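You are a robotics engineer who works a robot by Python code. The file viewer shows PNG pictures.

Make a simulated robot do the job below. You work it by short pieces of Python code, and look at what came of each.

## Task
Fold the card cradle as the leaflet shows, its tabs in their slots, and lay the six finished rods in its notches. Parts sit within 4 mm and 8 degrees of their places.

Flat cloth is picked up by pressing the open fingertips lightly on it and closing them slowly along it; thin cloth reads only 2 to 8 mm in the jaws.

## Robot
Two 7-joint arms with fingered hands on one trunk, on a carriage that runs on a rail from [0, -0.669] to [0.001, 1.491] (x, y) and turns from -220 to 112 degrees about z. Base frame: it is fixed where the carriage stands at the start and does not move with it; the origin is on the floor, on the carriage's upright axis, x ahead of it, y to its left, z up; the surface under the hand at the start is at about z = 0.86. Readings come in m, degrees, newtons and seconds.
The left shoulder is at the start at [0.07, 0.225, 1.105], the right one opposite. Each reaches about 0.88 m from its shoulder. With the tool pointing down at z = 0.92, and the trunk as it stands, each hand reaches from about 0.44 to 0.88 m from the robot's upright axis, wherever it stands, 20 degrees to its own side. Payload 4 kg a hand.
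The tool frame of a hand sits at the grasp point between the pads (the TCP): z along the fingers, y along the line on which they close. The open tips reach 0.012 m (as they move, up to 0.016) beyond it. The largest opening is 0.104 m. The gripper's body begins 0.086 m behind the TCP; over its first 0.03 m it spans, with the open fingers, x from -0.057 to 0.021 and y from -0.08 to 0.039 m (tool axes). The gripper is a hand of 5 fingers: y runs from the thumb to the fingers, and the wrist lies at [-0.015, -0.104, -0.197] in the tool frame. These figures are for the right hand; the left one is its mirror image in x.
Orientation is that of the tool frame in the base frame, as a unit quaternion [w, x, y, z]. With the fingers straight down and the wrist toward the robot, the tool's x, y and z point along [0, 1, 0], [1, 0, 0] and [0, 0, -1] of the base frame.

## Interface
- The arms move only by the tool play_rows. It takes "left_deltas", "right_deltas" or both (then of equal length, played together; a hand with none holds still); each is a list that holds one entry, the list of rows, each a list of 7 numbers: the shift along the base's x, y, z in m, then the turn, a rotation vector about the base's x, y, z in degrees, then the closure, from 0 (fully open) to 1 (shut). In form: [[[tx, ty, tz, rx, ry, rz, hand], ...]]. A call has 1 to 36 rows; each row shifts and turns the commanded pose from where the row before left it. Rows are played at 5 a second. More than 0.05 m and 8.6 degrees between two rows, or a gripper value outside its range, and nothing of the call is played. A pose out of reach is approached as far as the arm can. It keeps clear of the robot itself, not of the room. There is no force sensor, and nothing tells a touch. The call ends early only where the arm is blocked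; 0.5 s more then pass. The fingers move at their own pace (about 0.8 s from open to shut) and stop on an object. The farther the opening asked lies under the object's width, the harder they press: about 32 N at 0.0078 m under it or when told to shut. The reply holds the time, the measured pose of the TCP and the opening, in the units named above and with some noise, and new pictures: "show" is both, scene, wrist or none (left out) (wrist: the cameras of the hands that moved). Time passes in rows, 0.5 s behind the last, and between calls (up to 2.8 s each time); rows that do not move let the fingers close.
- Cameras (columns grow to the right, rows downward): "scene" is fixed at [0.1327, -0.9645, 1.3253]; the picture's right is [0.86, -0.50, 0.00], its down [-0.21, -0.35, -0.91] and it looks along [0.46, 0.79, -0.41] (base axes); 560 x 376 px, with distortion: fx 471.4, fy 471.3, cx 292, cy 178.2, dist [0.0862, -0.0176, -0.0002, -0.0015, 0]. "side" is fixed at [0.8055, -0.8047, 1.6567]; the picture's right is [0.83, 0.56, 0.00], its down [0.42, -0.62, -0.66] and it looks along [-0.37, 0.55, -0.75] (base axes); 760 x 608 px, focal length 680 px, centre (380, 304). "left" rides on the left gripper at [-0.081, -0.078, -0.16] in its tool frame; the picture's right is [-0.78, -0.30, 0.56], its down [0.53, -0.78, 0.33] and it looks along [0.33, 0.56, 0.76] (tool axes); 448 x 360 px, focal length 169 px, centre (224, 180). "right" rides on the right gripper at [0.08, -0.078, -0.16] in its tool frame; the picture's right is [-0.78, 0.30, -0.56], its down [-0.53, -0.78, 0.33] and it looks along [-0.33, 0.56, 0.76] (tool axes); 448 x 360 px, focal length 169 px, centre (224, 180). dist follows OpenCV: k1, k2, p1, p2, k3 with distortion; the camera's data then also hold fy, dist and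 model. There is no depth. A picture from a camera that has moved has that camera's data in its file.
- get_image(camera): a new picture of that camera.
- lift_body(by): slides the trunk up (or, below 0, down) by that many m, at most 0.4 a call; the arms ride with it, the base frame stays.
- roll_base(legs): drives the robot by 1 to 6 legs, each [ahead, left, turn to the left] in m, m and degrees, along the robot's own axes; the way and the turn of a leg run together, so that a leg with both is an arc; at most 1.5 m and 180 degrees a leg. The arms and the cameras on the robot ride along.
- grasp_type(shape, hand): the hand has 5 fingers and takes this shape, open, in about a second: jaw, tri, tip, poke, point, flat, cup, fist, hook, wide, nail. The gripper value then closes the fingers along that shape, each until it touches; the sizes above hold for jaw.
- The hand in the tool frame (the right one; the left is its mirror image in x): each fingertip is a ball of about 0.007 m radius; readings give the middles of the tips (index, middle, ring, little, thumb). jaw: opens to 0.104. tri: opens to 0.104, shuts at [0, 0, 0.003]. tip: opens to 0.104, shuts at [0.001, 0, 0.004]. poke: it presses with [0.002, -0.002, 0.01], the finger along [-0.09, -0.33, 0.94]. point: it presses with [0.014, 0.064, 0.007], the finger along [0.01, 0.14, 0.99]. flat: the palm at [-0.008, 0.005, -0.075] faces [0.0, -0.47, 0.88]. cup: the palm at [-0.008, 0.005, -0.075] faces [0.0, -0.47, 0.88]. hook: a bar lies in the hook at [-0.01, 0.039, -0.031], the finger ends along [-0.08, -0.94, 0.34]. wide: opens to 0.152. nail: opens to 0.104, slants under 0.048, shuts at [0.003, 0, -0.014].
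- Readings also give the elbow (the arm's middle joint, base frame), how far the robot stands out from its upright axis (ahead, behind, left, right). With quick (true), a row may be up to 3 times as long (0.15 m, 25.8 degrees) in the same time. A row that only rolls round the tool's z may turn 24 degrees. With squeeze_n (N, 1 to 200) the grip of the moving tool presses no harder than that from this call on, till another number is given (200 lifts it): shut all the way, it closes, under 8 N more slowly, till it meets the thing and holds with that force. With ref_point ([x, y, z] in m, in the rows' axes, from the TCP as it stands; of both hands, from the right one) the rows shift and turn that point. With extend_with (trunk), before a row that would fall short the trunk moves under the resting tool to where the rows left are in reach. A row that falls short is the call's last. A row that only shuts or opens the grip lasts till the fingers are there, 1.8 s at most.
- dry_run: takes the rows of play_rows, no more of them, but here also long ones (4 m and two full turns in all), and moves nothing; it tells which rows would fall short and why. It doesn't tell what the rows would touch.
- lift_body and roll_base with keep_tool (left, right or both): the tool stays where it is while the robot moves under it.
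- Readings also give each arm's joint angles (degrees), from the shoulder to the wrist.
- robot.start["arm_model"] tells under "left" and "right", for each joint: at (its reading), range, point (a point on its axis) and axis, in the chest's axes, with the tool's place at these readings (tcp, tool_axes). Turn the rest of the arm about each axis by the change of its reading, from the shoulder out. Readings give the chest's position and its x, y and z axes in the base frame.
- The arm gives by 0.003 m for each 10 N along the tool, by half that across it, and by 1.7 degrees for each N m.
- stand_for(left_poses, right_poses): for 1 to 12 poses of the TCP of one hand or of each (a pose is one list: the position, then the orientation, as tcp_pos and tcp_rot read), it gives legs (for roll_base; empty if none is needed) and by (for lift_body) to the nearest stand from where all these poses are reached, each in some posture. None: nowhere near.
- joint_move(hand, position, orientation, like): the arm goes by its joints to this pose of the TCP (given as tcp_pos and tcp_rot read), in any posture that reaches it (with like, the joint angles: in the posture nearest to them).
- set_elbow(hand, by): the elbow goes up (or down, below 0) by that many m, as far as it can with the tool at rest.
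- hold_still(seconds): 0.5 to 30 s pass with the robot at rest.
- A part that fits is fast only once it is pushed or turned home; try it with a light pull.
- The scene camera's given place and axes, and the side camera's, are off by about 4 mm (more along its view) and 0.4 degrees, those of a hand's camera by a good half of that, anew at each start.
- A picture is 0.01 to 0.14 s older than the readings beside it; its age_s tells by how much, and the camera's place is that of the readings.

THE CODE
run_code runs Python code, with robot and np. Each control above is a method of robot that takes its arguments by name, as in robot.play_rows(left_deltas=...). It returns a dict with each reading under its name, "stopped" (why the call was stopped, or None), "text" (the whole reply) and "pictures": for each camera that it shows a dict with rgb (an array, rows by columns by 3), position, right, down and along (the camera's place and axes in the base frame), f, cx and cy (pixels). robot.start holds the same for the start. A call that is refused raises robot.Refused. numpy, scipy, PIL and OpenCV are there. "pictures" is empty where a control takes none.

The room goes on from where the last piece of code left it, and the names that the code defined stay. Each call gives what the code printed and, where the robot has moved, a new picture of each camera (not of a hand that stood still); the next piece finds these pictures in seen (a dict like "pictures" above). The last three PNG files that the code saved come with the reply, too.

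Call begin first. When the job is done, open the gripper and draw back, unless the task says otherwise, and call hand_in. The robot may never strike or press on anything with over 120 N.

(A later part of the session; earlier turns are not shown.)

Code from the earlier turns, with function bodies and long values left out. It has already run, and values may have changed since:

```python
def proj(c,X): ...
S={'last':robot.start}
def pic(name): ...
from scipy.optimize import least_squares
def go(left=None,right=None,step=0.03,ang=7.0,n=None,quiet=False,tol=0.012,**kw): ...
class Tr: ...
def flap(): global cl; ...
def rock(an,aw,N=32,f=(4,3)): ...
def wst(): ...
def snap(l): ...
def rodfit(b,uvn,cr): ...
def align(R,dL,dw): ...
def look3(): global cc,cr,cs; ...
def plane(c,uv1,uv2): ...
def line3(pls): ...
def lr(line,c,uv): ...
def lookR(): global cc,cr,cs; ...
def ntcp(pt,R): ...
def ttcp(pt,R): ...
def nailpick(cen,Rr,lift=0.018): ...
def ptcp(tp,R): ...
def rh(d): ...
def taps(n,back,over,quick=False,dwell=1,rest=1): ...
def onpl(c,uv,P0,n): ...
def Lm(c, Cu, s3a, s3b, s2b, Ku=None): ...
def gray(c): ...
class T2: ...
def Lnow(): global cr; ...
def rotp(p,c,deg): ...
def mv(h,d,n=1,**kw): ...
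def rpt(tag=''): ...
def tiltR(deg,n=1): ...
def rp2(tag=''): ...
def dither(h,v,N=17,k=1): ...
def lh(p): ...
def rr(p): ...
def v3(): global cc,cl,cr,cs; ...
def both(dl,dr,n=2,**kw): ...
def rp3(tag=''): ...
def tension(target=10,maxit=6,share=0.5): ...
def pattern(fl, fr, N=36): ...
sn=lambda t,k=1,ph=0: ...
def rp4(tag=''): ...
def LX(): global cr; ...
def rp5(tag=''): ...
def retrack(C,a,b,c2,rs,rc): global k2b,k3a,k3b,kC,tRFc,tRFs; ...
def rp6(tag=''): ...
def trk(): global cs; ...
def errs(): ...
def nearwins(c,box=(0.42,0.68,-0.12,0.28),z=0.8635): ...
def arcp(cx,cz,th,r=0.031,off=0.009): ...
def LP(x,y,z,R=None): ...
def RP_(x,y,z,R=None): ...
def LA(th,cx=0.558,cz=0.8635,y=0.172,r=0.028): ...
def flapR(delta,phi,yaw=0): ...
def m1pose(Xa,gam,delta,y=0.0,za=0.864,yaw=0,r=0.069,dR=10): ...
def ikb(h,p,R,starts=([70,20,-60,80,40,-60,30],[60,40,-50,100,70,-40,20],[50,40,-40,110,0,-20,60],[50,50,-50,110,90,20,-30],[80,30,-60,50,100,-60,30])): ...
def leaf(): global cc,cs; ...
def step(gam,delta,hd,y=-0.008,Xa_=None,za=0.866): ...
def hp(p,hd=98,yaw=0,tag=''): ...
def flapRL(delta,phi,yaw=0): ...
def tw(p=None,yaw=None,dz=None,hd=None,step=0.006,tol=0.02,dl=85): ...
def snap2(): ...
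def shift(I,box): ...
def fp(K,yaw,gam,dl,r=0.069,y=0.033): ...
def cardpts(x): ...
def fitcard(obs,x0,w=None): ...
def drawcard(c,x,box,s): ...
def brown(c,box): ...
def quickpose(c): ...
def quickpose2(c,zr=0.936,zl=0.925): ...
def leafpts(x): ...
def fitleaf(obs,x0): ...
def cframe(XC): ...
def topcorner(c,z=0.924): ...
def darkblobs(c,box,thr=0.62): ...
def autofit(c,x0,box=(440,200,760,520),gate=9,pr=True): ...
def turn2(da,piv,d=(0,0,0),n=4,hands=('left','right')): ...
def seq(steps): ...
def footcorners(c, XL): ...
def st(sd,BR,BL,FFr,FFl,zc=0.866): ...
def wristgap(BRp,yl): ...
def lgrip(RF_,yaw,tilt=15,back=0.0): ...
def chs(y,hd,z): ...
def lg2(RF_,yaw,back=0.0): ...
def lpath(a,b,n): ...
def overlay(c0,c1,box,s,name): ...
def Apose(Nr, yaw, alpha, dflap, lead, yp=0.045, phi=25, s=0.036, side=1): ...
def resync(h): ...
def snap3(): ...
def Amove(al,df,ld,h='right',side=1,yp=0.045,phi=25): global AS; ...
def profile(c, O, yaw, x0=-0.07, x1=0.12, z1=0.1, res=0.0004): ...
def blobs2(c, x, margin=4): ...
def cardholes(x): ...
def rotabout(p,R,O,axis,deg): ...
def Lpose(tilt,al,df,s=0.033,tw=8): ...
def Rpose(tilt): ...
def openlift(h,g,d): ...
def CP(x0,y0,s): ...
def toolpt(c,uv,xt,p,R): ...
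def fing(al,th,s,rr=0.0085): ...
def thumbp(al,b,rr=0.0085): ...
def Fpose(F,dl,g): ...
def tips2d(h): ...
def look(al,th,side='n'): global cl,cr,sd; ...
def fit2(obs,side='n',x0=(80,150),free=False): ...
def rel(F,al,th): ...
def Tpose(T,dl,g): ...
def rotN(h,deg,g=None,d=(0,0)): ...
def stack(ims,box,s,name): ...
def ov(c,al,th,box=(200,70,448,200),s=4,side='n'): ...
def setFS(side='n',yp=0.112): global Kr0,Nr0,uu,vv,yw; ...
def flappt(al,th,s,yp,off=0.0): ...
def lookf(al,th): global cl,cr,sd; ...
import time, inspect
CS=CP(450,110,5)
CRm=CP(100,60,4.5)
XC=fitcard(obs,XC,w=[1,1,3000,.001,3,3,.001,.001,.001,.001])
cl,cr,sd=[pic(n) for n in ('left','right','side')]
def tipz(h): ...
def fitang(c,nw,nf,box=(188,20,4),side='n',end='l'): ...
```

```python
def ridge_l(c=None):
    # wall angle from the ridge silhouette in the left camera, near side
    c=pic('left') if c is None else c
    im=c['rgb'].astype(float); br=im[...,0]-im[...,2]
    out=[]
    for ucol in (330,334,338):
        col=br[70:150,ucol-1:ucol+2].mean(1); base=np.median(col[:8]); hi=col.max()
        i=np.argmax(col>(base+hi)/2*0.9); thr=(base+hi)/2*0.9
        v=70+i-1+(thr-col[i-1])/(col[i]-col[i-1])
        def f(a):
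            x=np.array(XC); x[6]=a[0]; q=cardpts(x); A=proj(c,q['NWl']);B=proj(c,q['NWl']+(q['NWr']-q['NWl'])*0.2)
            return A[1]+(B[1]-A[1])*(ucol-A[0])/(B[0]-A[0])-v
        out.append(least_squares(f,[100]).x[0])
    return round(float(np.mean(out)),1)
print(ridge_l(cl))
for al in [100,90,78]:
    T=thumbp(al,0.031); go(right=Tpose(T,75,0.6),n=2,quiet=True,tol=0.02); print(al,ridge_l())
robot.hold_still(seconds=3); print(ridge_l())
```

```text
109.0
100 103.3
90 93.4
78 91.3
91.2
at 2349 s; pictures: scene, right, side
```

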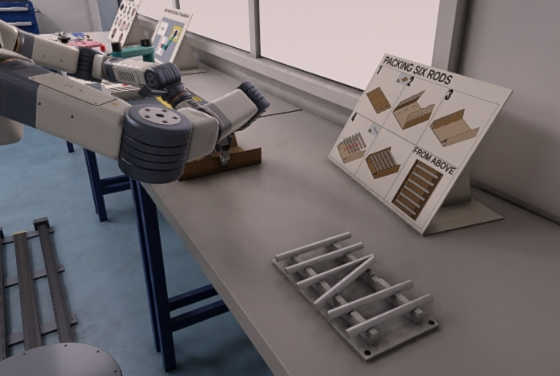

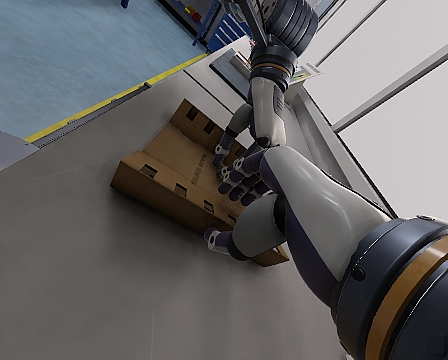

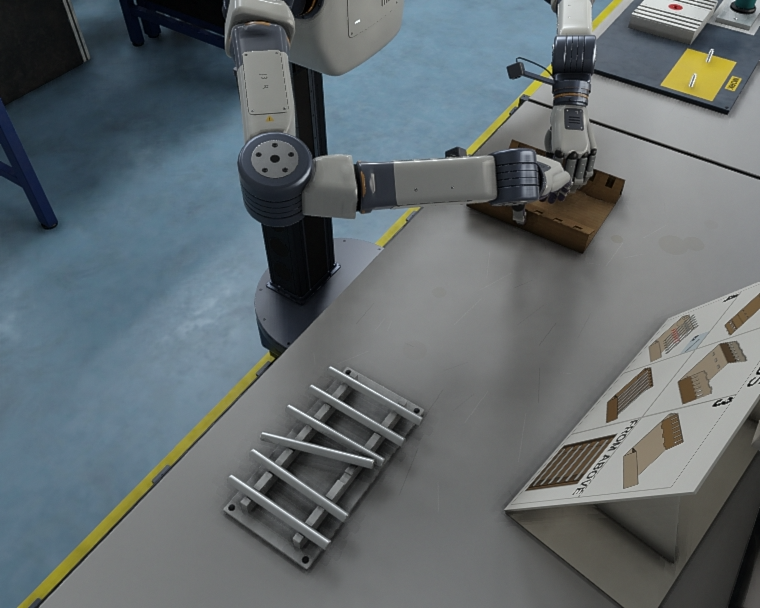

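```python
for al in [95,110,118,124,130]:
    T=thumbp(al,0.031); go(right=Tpose(T,75,0.6),n=2,quiet=True,tol=0.02); print(al,np.round(T*1000,1),tips2d('right')[4],errs(),ridge_l())
look(130,220)
```

```text
95 [-5.8 31.6] [-7.0, 32.1] [array([-0.5, -0.6,  7.7]), array([-1.2,  1.9,  2.7])] 94.4
110 [ 2.6 32. ] [0.8, 31.1] [array([-0.4, -0.8,  7.6]), array([-0.9,  1.3,  1.3])] 106.1
118 [ 7.  31.4] [6.4, 32.0] [array([-0.6, -0.7,  7.2]), array([0.1, 1.3, 2.2])] 114.2
124 [10.3 30.5] [9.7, 30.5] [array([-0.6, -0.2,  7.5]), array([-0.9,  1.3,  1.6])] 117.2
130 [13.4 29.2] [11.3, 31.6] [array([-1.6,  0.3,  6.8]), array([ 0. , -0.2,  4. ])] 119.0
at 2353 s; pictures: scene, right, side, b.png, a.png, c.png
```

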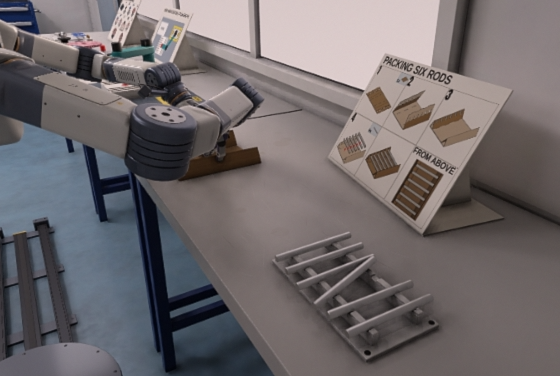

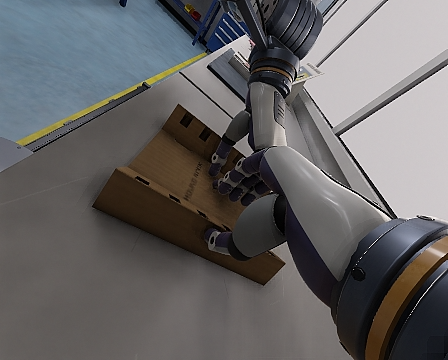

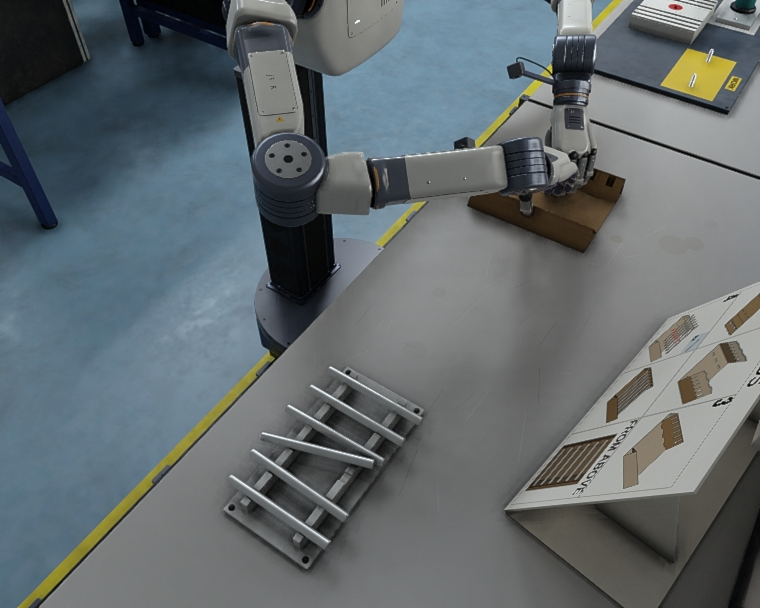

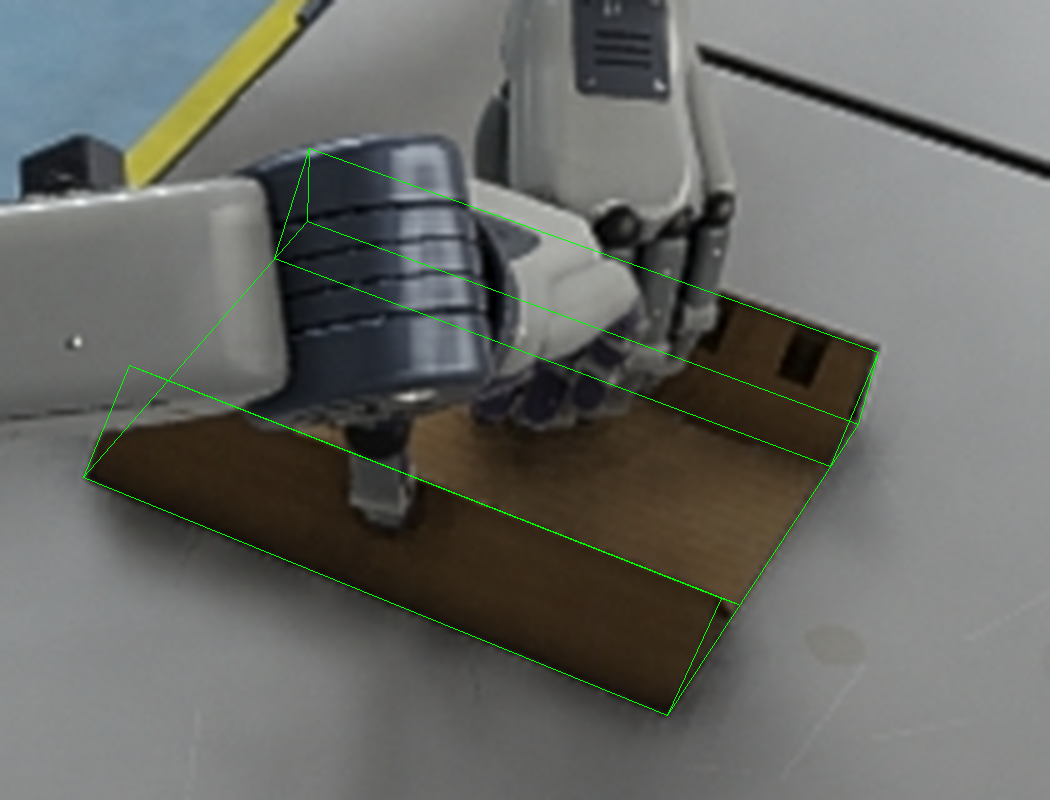

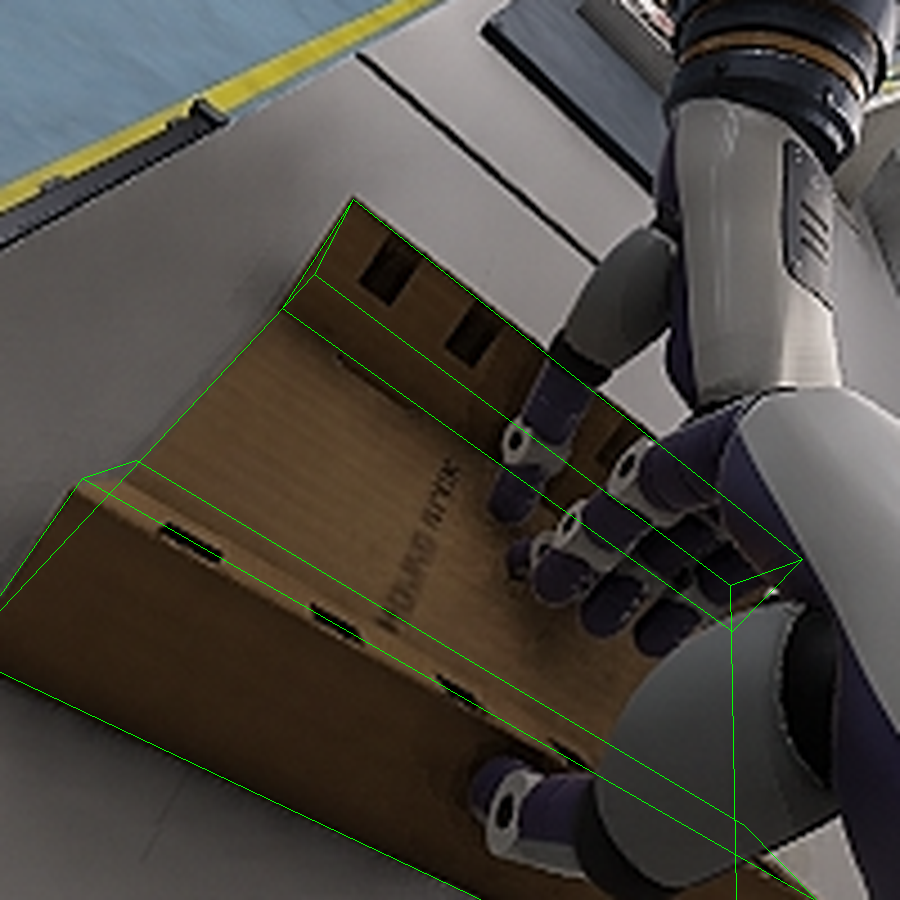

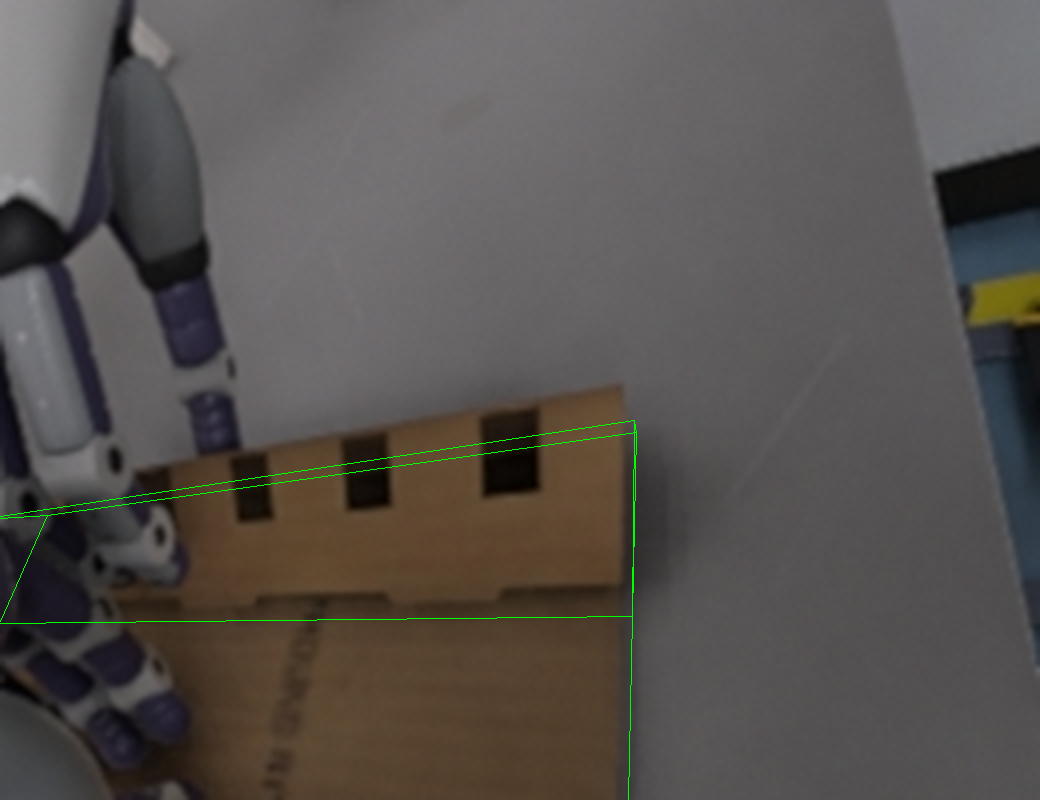

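```python
for T in [(0.0145,0.027),(0.016,0.025),(0.0175,0.023)]:
    go(right=Tpose(T,75,0.6),n=2,quiet=True,tol=0.02); print(T,tips2d('right')[4],errs(),ridge_l())
look(130,220)
```

```text
(0.0145, 0.027) [12.0, 30.2] [array([-1.7,  0.3,  6.8]), array([ 0. , -0.7,  5.1])] 120.2
(0.016, 0.025) [14.0, 28.7] [array([-1.2,  0.4,  6.6]), array([-0.4, -0.1,  5.5])] 124.2
(0.0175, 0.023) [15.1, 28.9] [array([0.5, 1.7, 5.6]), array([-0.5, -1.7,  7.6])] 127.7
at 2356 s; pictures: scene, side, b.png, a.png, c.png
```

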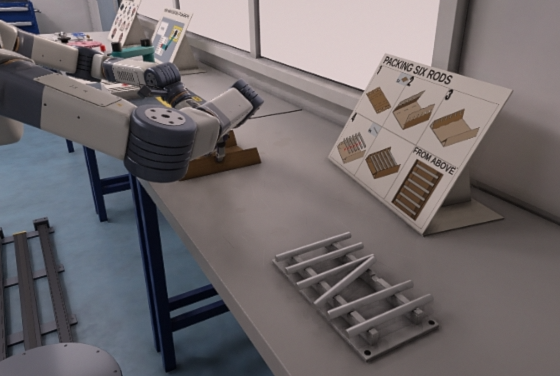

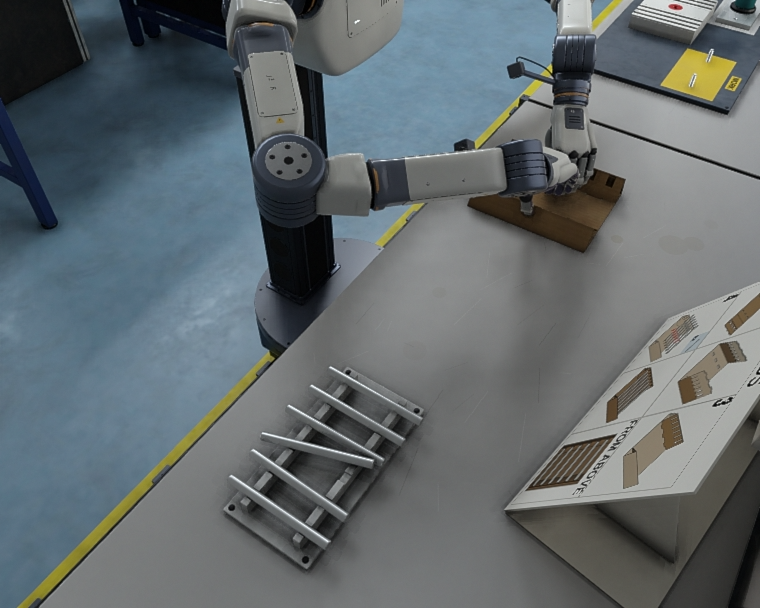

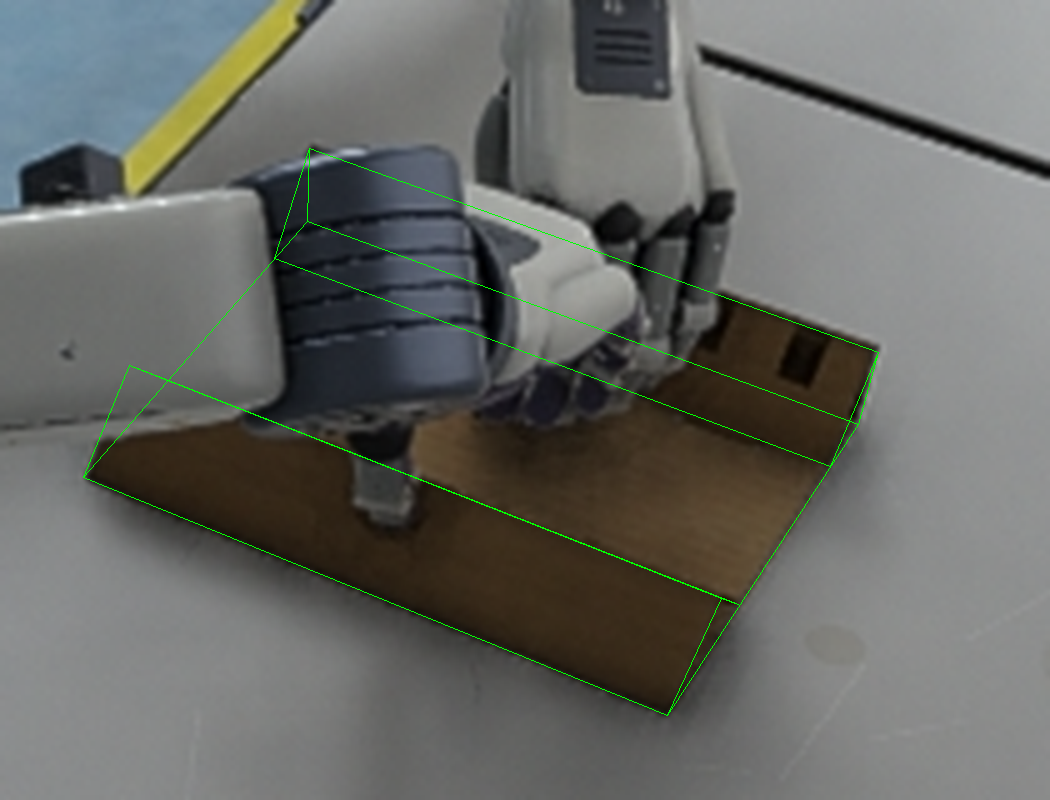

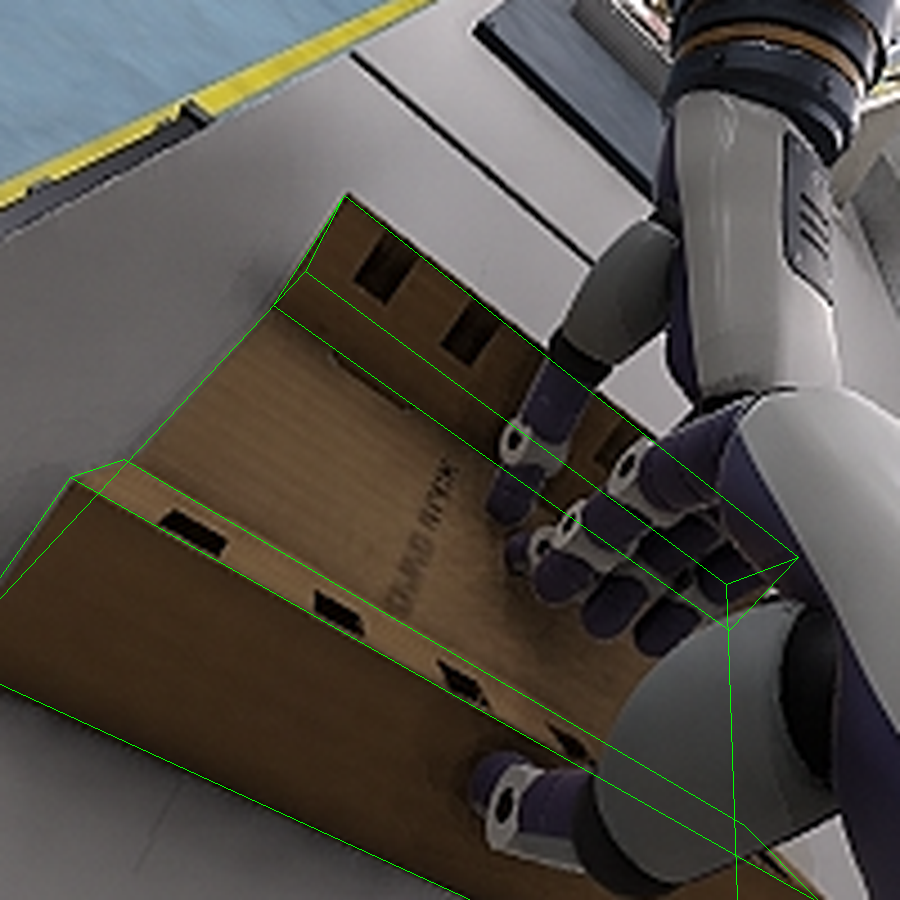

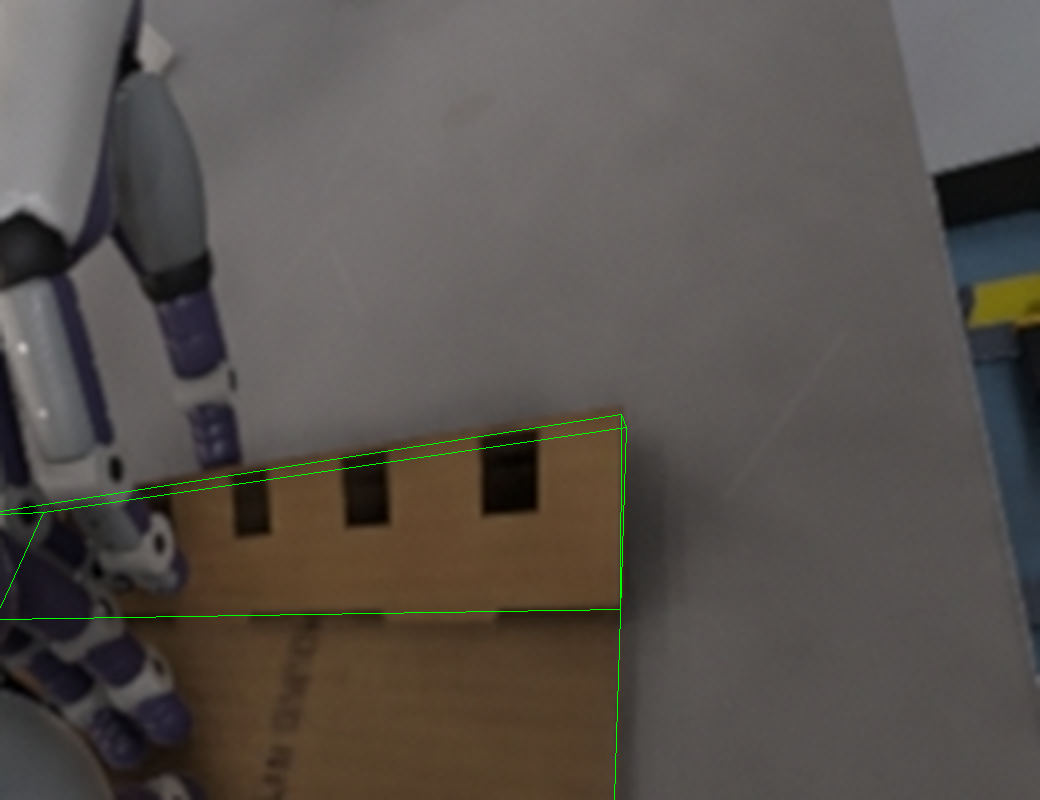

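```python
for T,dl,g in [((0.018,0.0225),71,0.68),((0.0195,0.020),68,0.72),((0.021,0.018),68,0.72),((0.0225,0.016),68,0.72)]:
    go(right=Tpose(T,dl,g),n=2,quiet=True,tol=0.02); print(T,tips2d('right')[4],errs(),ridge_l())
look(140,213)
```

```text
(0.018, 0.0225) [15.2, 27.7] [array([-1.3, -0.4,  6.4]), array([-0.2,  0.2,  5. ])] 131.2
(0.0195, 0.02) [16.1, 26.8] [array([-1.4, -0.3,  6.6]), array([-0.5,  0.4,  7.8])] 134.3
(0.021, 0.018) [21.4, 25.5] [array([-0.5,  1.6,  6.7]), array([0.6, 2.3, 9. ])] 137.0
(0.0225, 0.016) [19.3, 24.7] [array([-0.7,  1.7,  6.5]), array([-0.5,  0.7, 10.8])] 138.5
at 2360 s; pictures: scene, right, side, b.png, a.png, c.png
```

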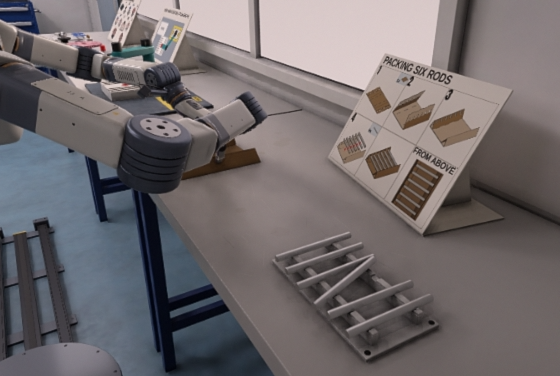

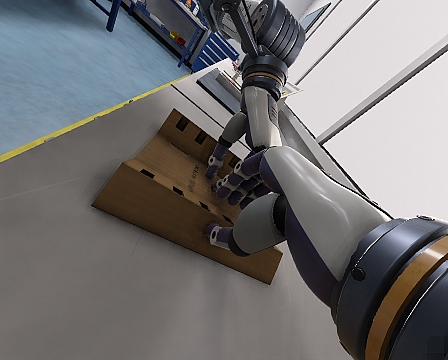

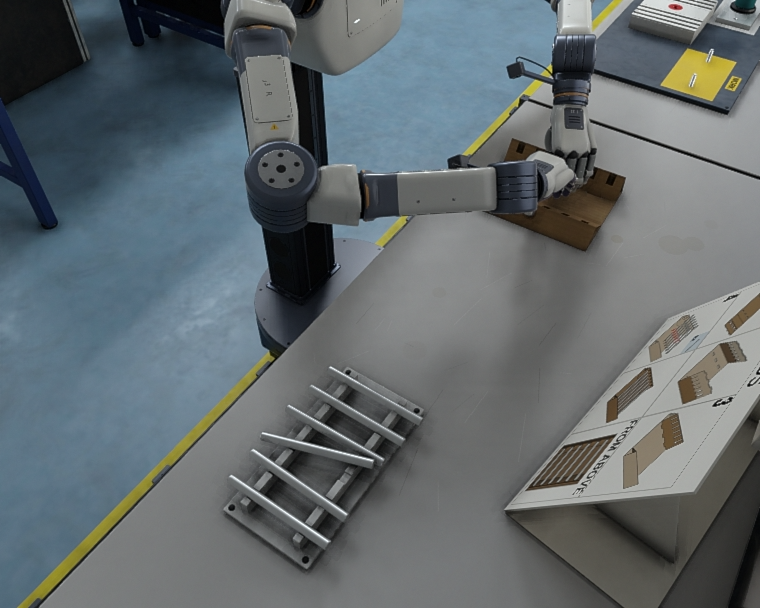

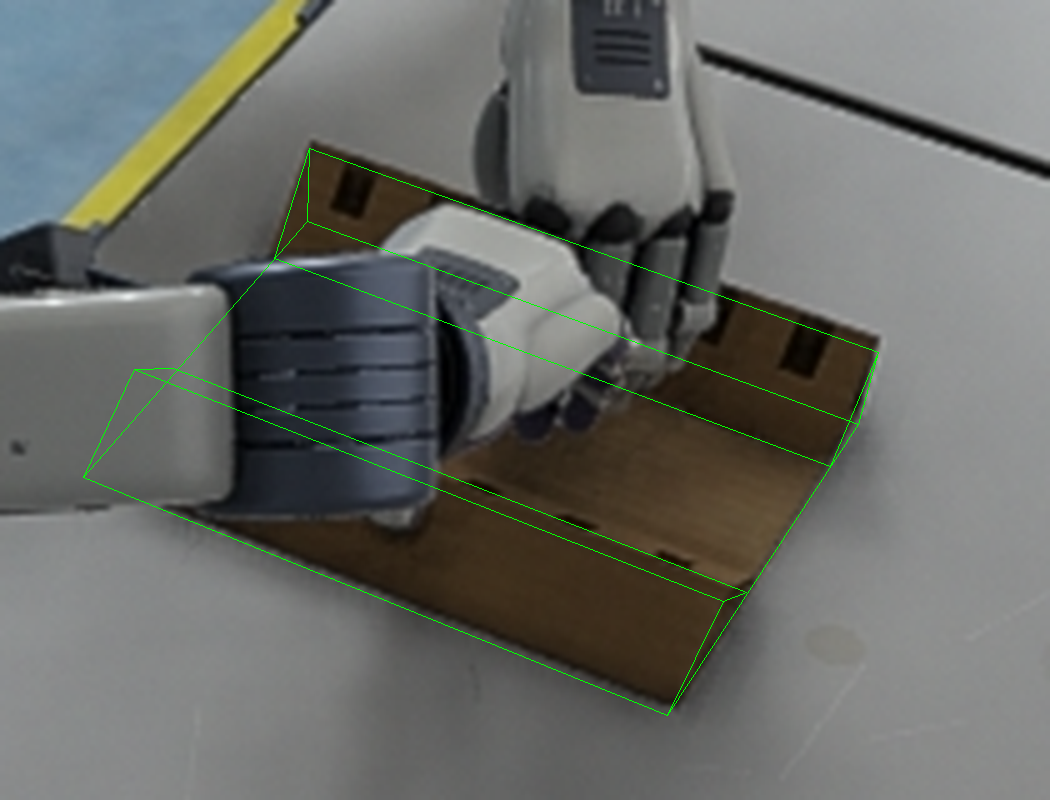

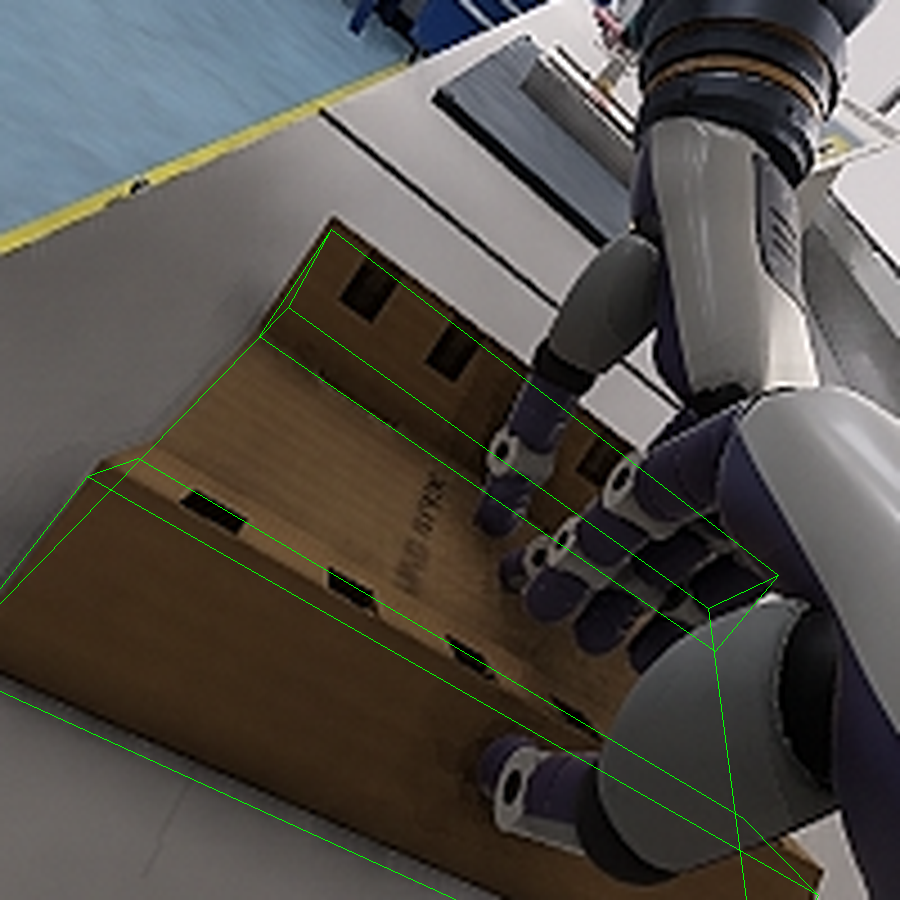

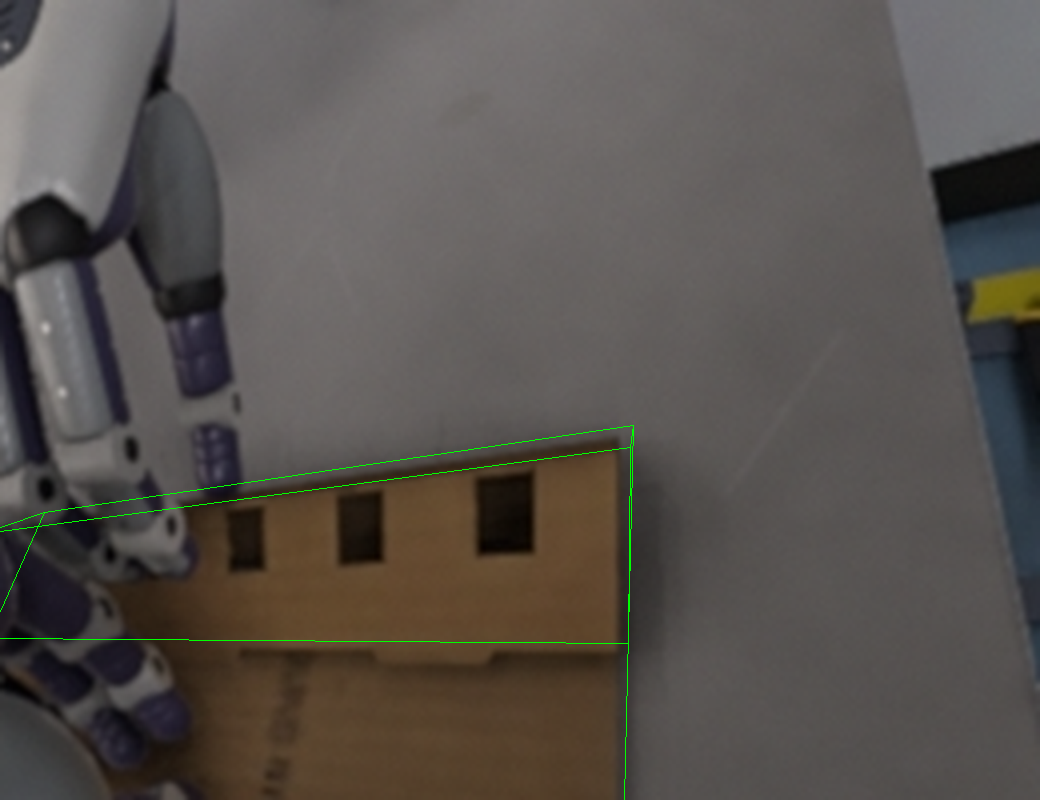

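```python
go(right=Tpose((0.022,0.014),68,0.72),n=2,quiet=True,tol=0.025); print(tips2d('right')[4],errs(),ridge_l())
for k in range(3):
    S['last']=robot.hold_still(seconds=4); print(tips2d('right')[4],errs(),ridge_l())
for T in [(0.020,0.024),(0.012,0.031),(0.004,0.033),(-0.006,0.034),(-0.012,0.045),(-0.012,0.07)]:
    go(right=Tpose(T,72,0.68),n=2,quiet=True,tol=0.025); print(T,tips2d('right')[4],errs(),ridge_l())
go(right=Fpose((0.04,0.075),95,0.68),quiet=True,tol=0.02)
look(105,205)
```

```text
[21.2, 22.3] [array([-1.5,  0.9,  5.7]), array([-0.9,  0.5,  9.9])] 139.3
[21.6, 21.9] [array([-1.3,  0.3,  5.6]), array([-0.9,  0.9,  9.6])] 139.1
[21.5, 22.6] [array([-1. ,  0.2,  5.6]), array([-0.9,  0.8, 10.2])] 138.4
[20.9, 21.9] [array([-1.1,  0.3,  6.1]), array([-1.,  1., 10.])] 137.9
(0.02, 0.024) [17.1, 25.1] [array([-1.1, -0.1,  7.2]), array([-0.9,  1.7,  3.4])] 132.2
(0.012, 0.031) [13.5, 31.4] [array([-0.7,  0.7,  7. ]), array([-1.7,  2. ,  1.7])] 121.2
(0.004, 0.033) [5.1, 34.0] [array([-1.9,  0.1,  5.8]), array([-2.2,  2.1,  2.6])] 116.0
(-0.006, 0.034) [-5.3, 35.4] [array([-2.2,  0. ,  6.2]), array([-2.7,  1.7,  3. ])] 116.0
(-0.012, 0.045) [-10.8, 45.6] [array([-2. ,  0.3,  6.4]), array([-0.3,  2.3,  2.2])] 115.6
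(-0.012, 0.07) [-11.0, 71.1] [array([-2. ,  0.2,  6.4]), array([-1.9,  2. ,  2.7])] 116.2
at 2380 s; pictures: scene, right, side, b.png, a.png, c.png
```

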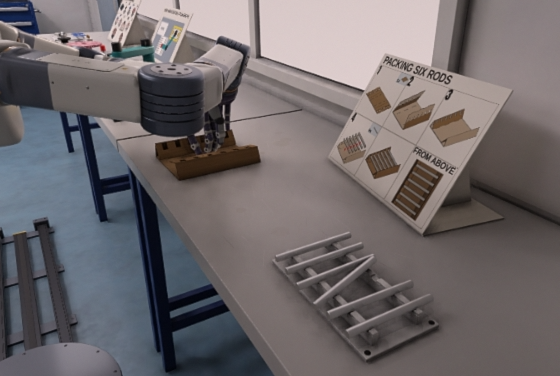

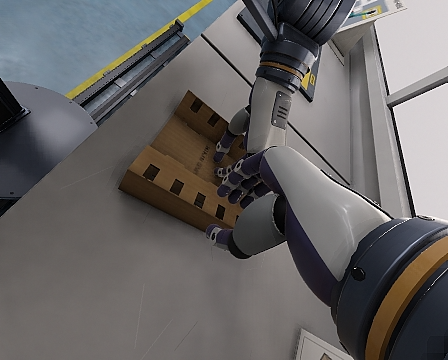

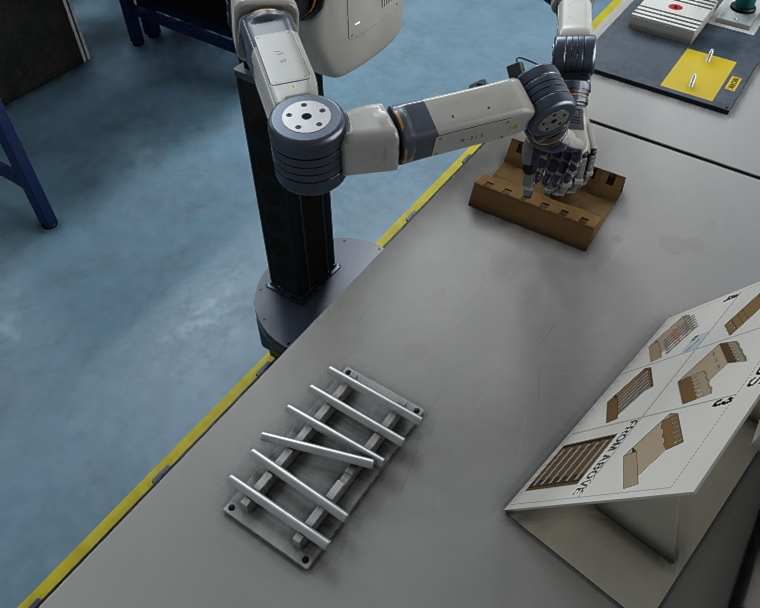

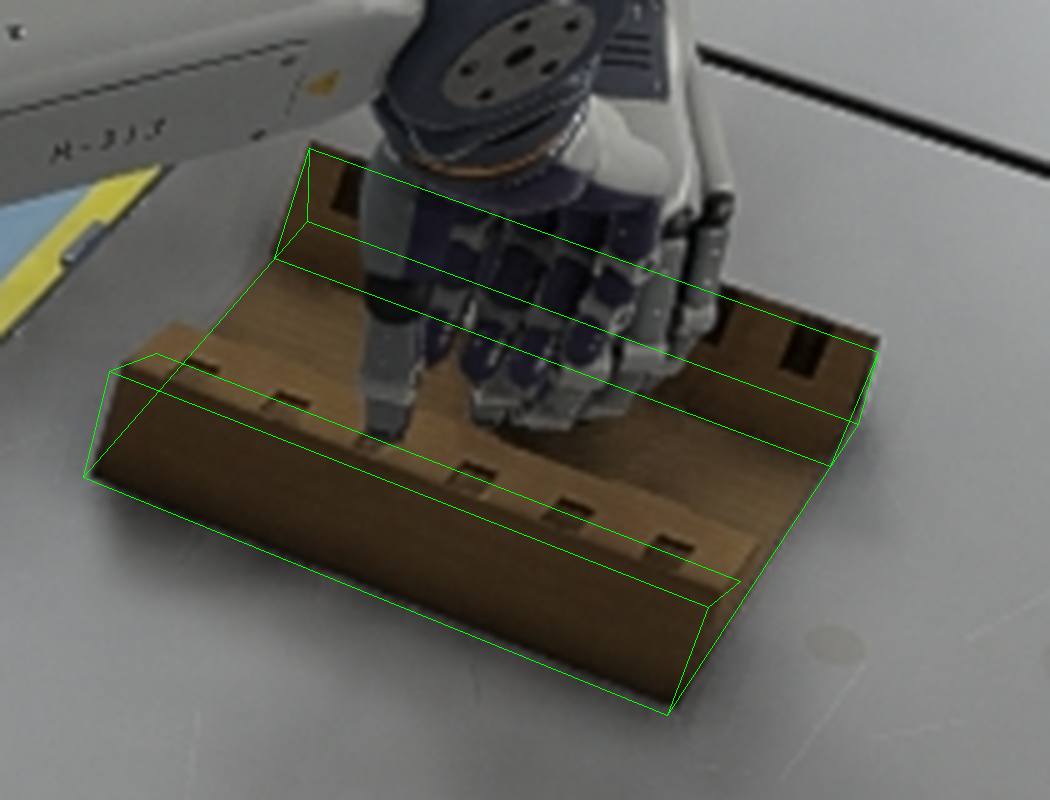

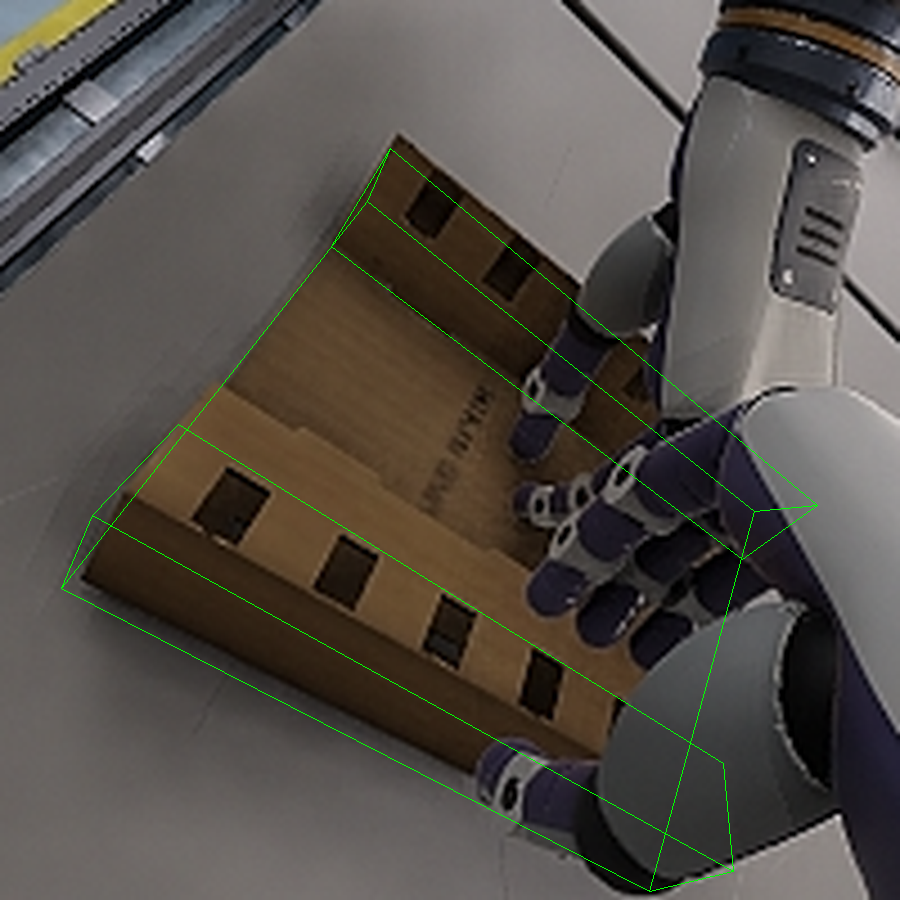

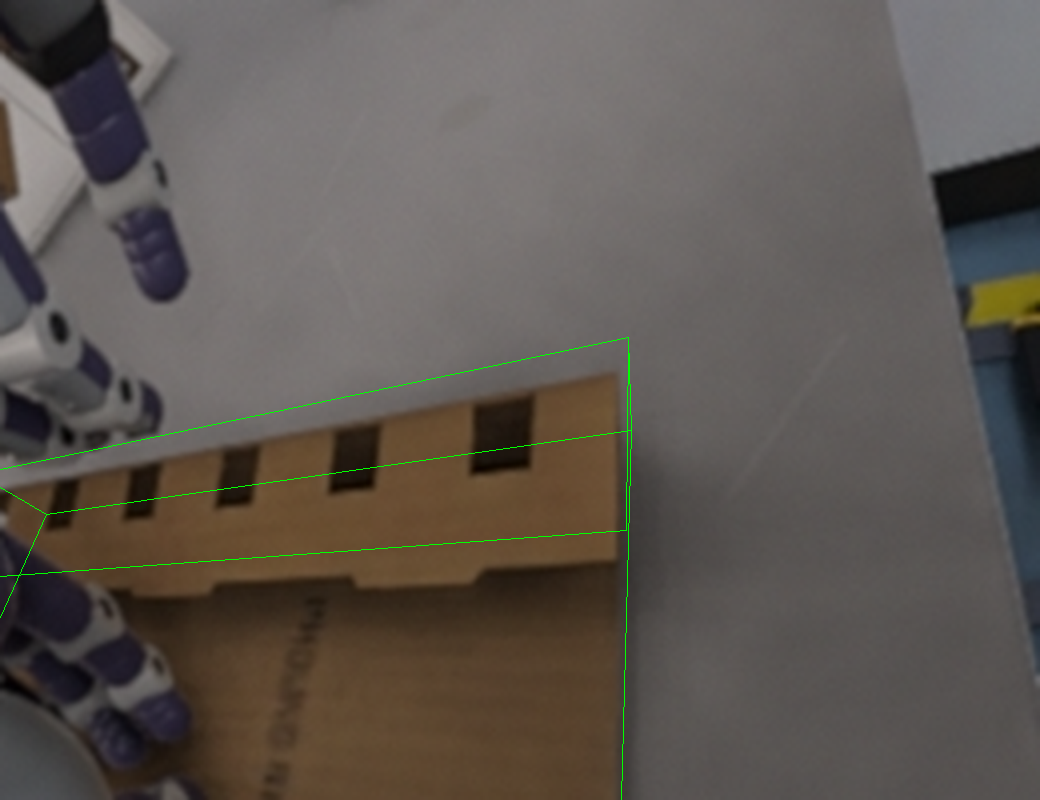

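```python
CL4=CP(188,20,4)
obs=[(sd,'Nl',CS(90,472)),(sd,'NWl',CS(119,363)),(sd,'NFl',CS(176,321)),(sd,'Nr',CS(673,706)),(sd,'NWr',CS(714,598)),(sd,'NFr',CS(760,538)),(sd,'FWr',CS(880,339)),(sd,'FWl',CS(311,143)),
(cr,'Nl',CRm(81,577)),(cr,'NWl',CRm(122,493)),(cr,'NFl',CRm(217,381)),(cr,'FWl',CRm(397,137)),(cl,'NWl',CL4(618,375)),(cl,'NFl',CL4(615,560))]
x0=np.array(XC); x0[8]=105.8; x0[9]=140.5
XC=fitcard(obs,x0,w=[1,1,3000,.001,3,3,.001,.001,1,1])
setFS('n'); print(tipz('left'))
look(XC[6],XC[6]+XC[7])
```

```text
x [0.6307 0.2473 0.863 ] [ 91.    0.1  -0.2 111.8  79.3 105.7 140.5] res [ 0.5  0.   1.  -0.1  0.2 -0.6  0.9  0.3  1.6 -0.8  0.6  0.5  0.8  0.7
  0.9 -0.2 -0.9 -0.1 -0.4 -0.6 -1.3  0.4 -0.1  0.8  0.6  0.4  0.6 -0.5]
[[95.3, 112.7, 11.8], [105.2, 98.2, 10.3], [115.1, 84.5, 12.2], [124.1, 71.3, 23.2], [119.6, 121.9, 9.1]]
at 2380 s; pictures: b.png, a.png, c.png
```

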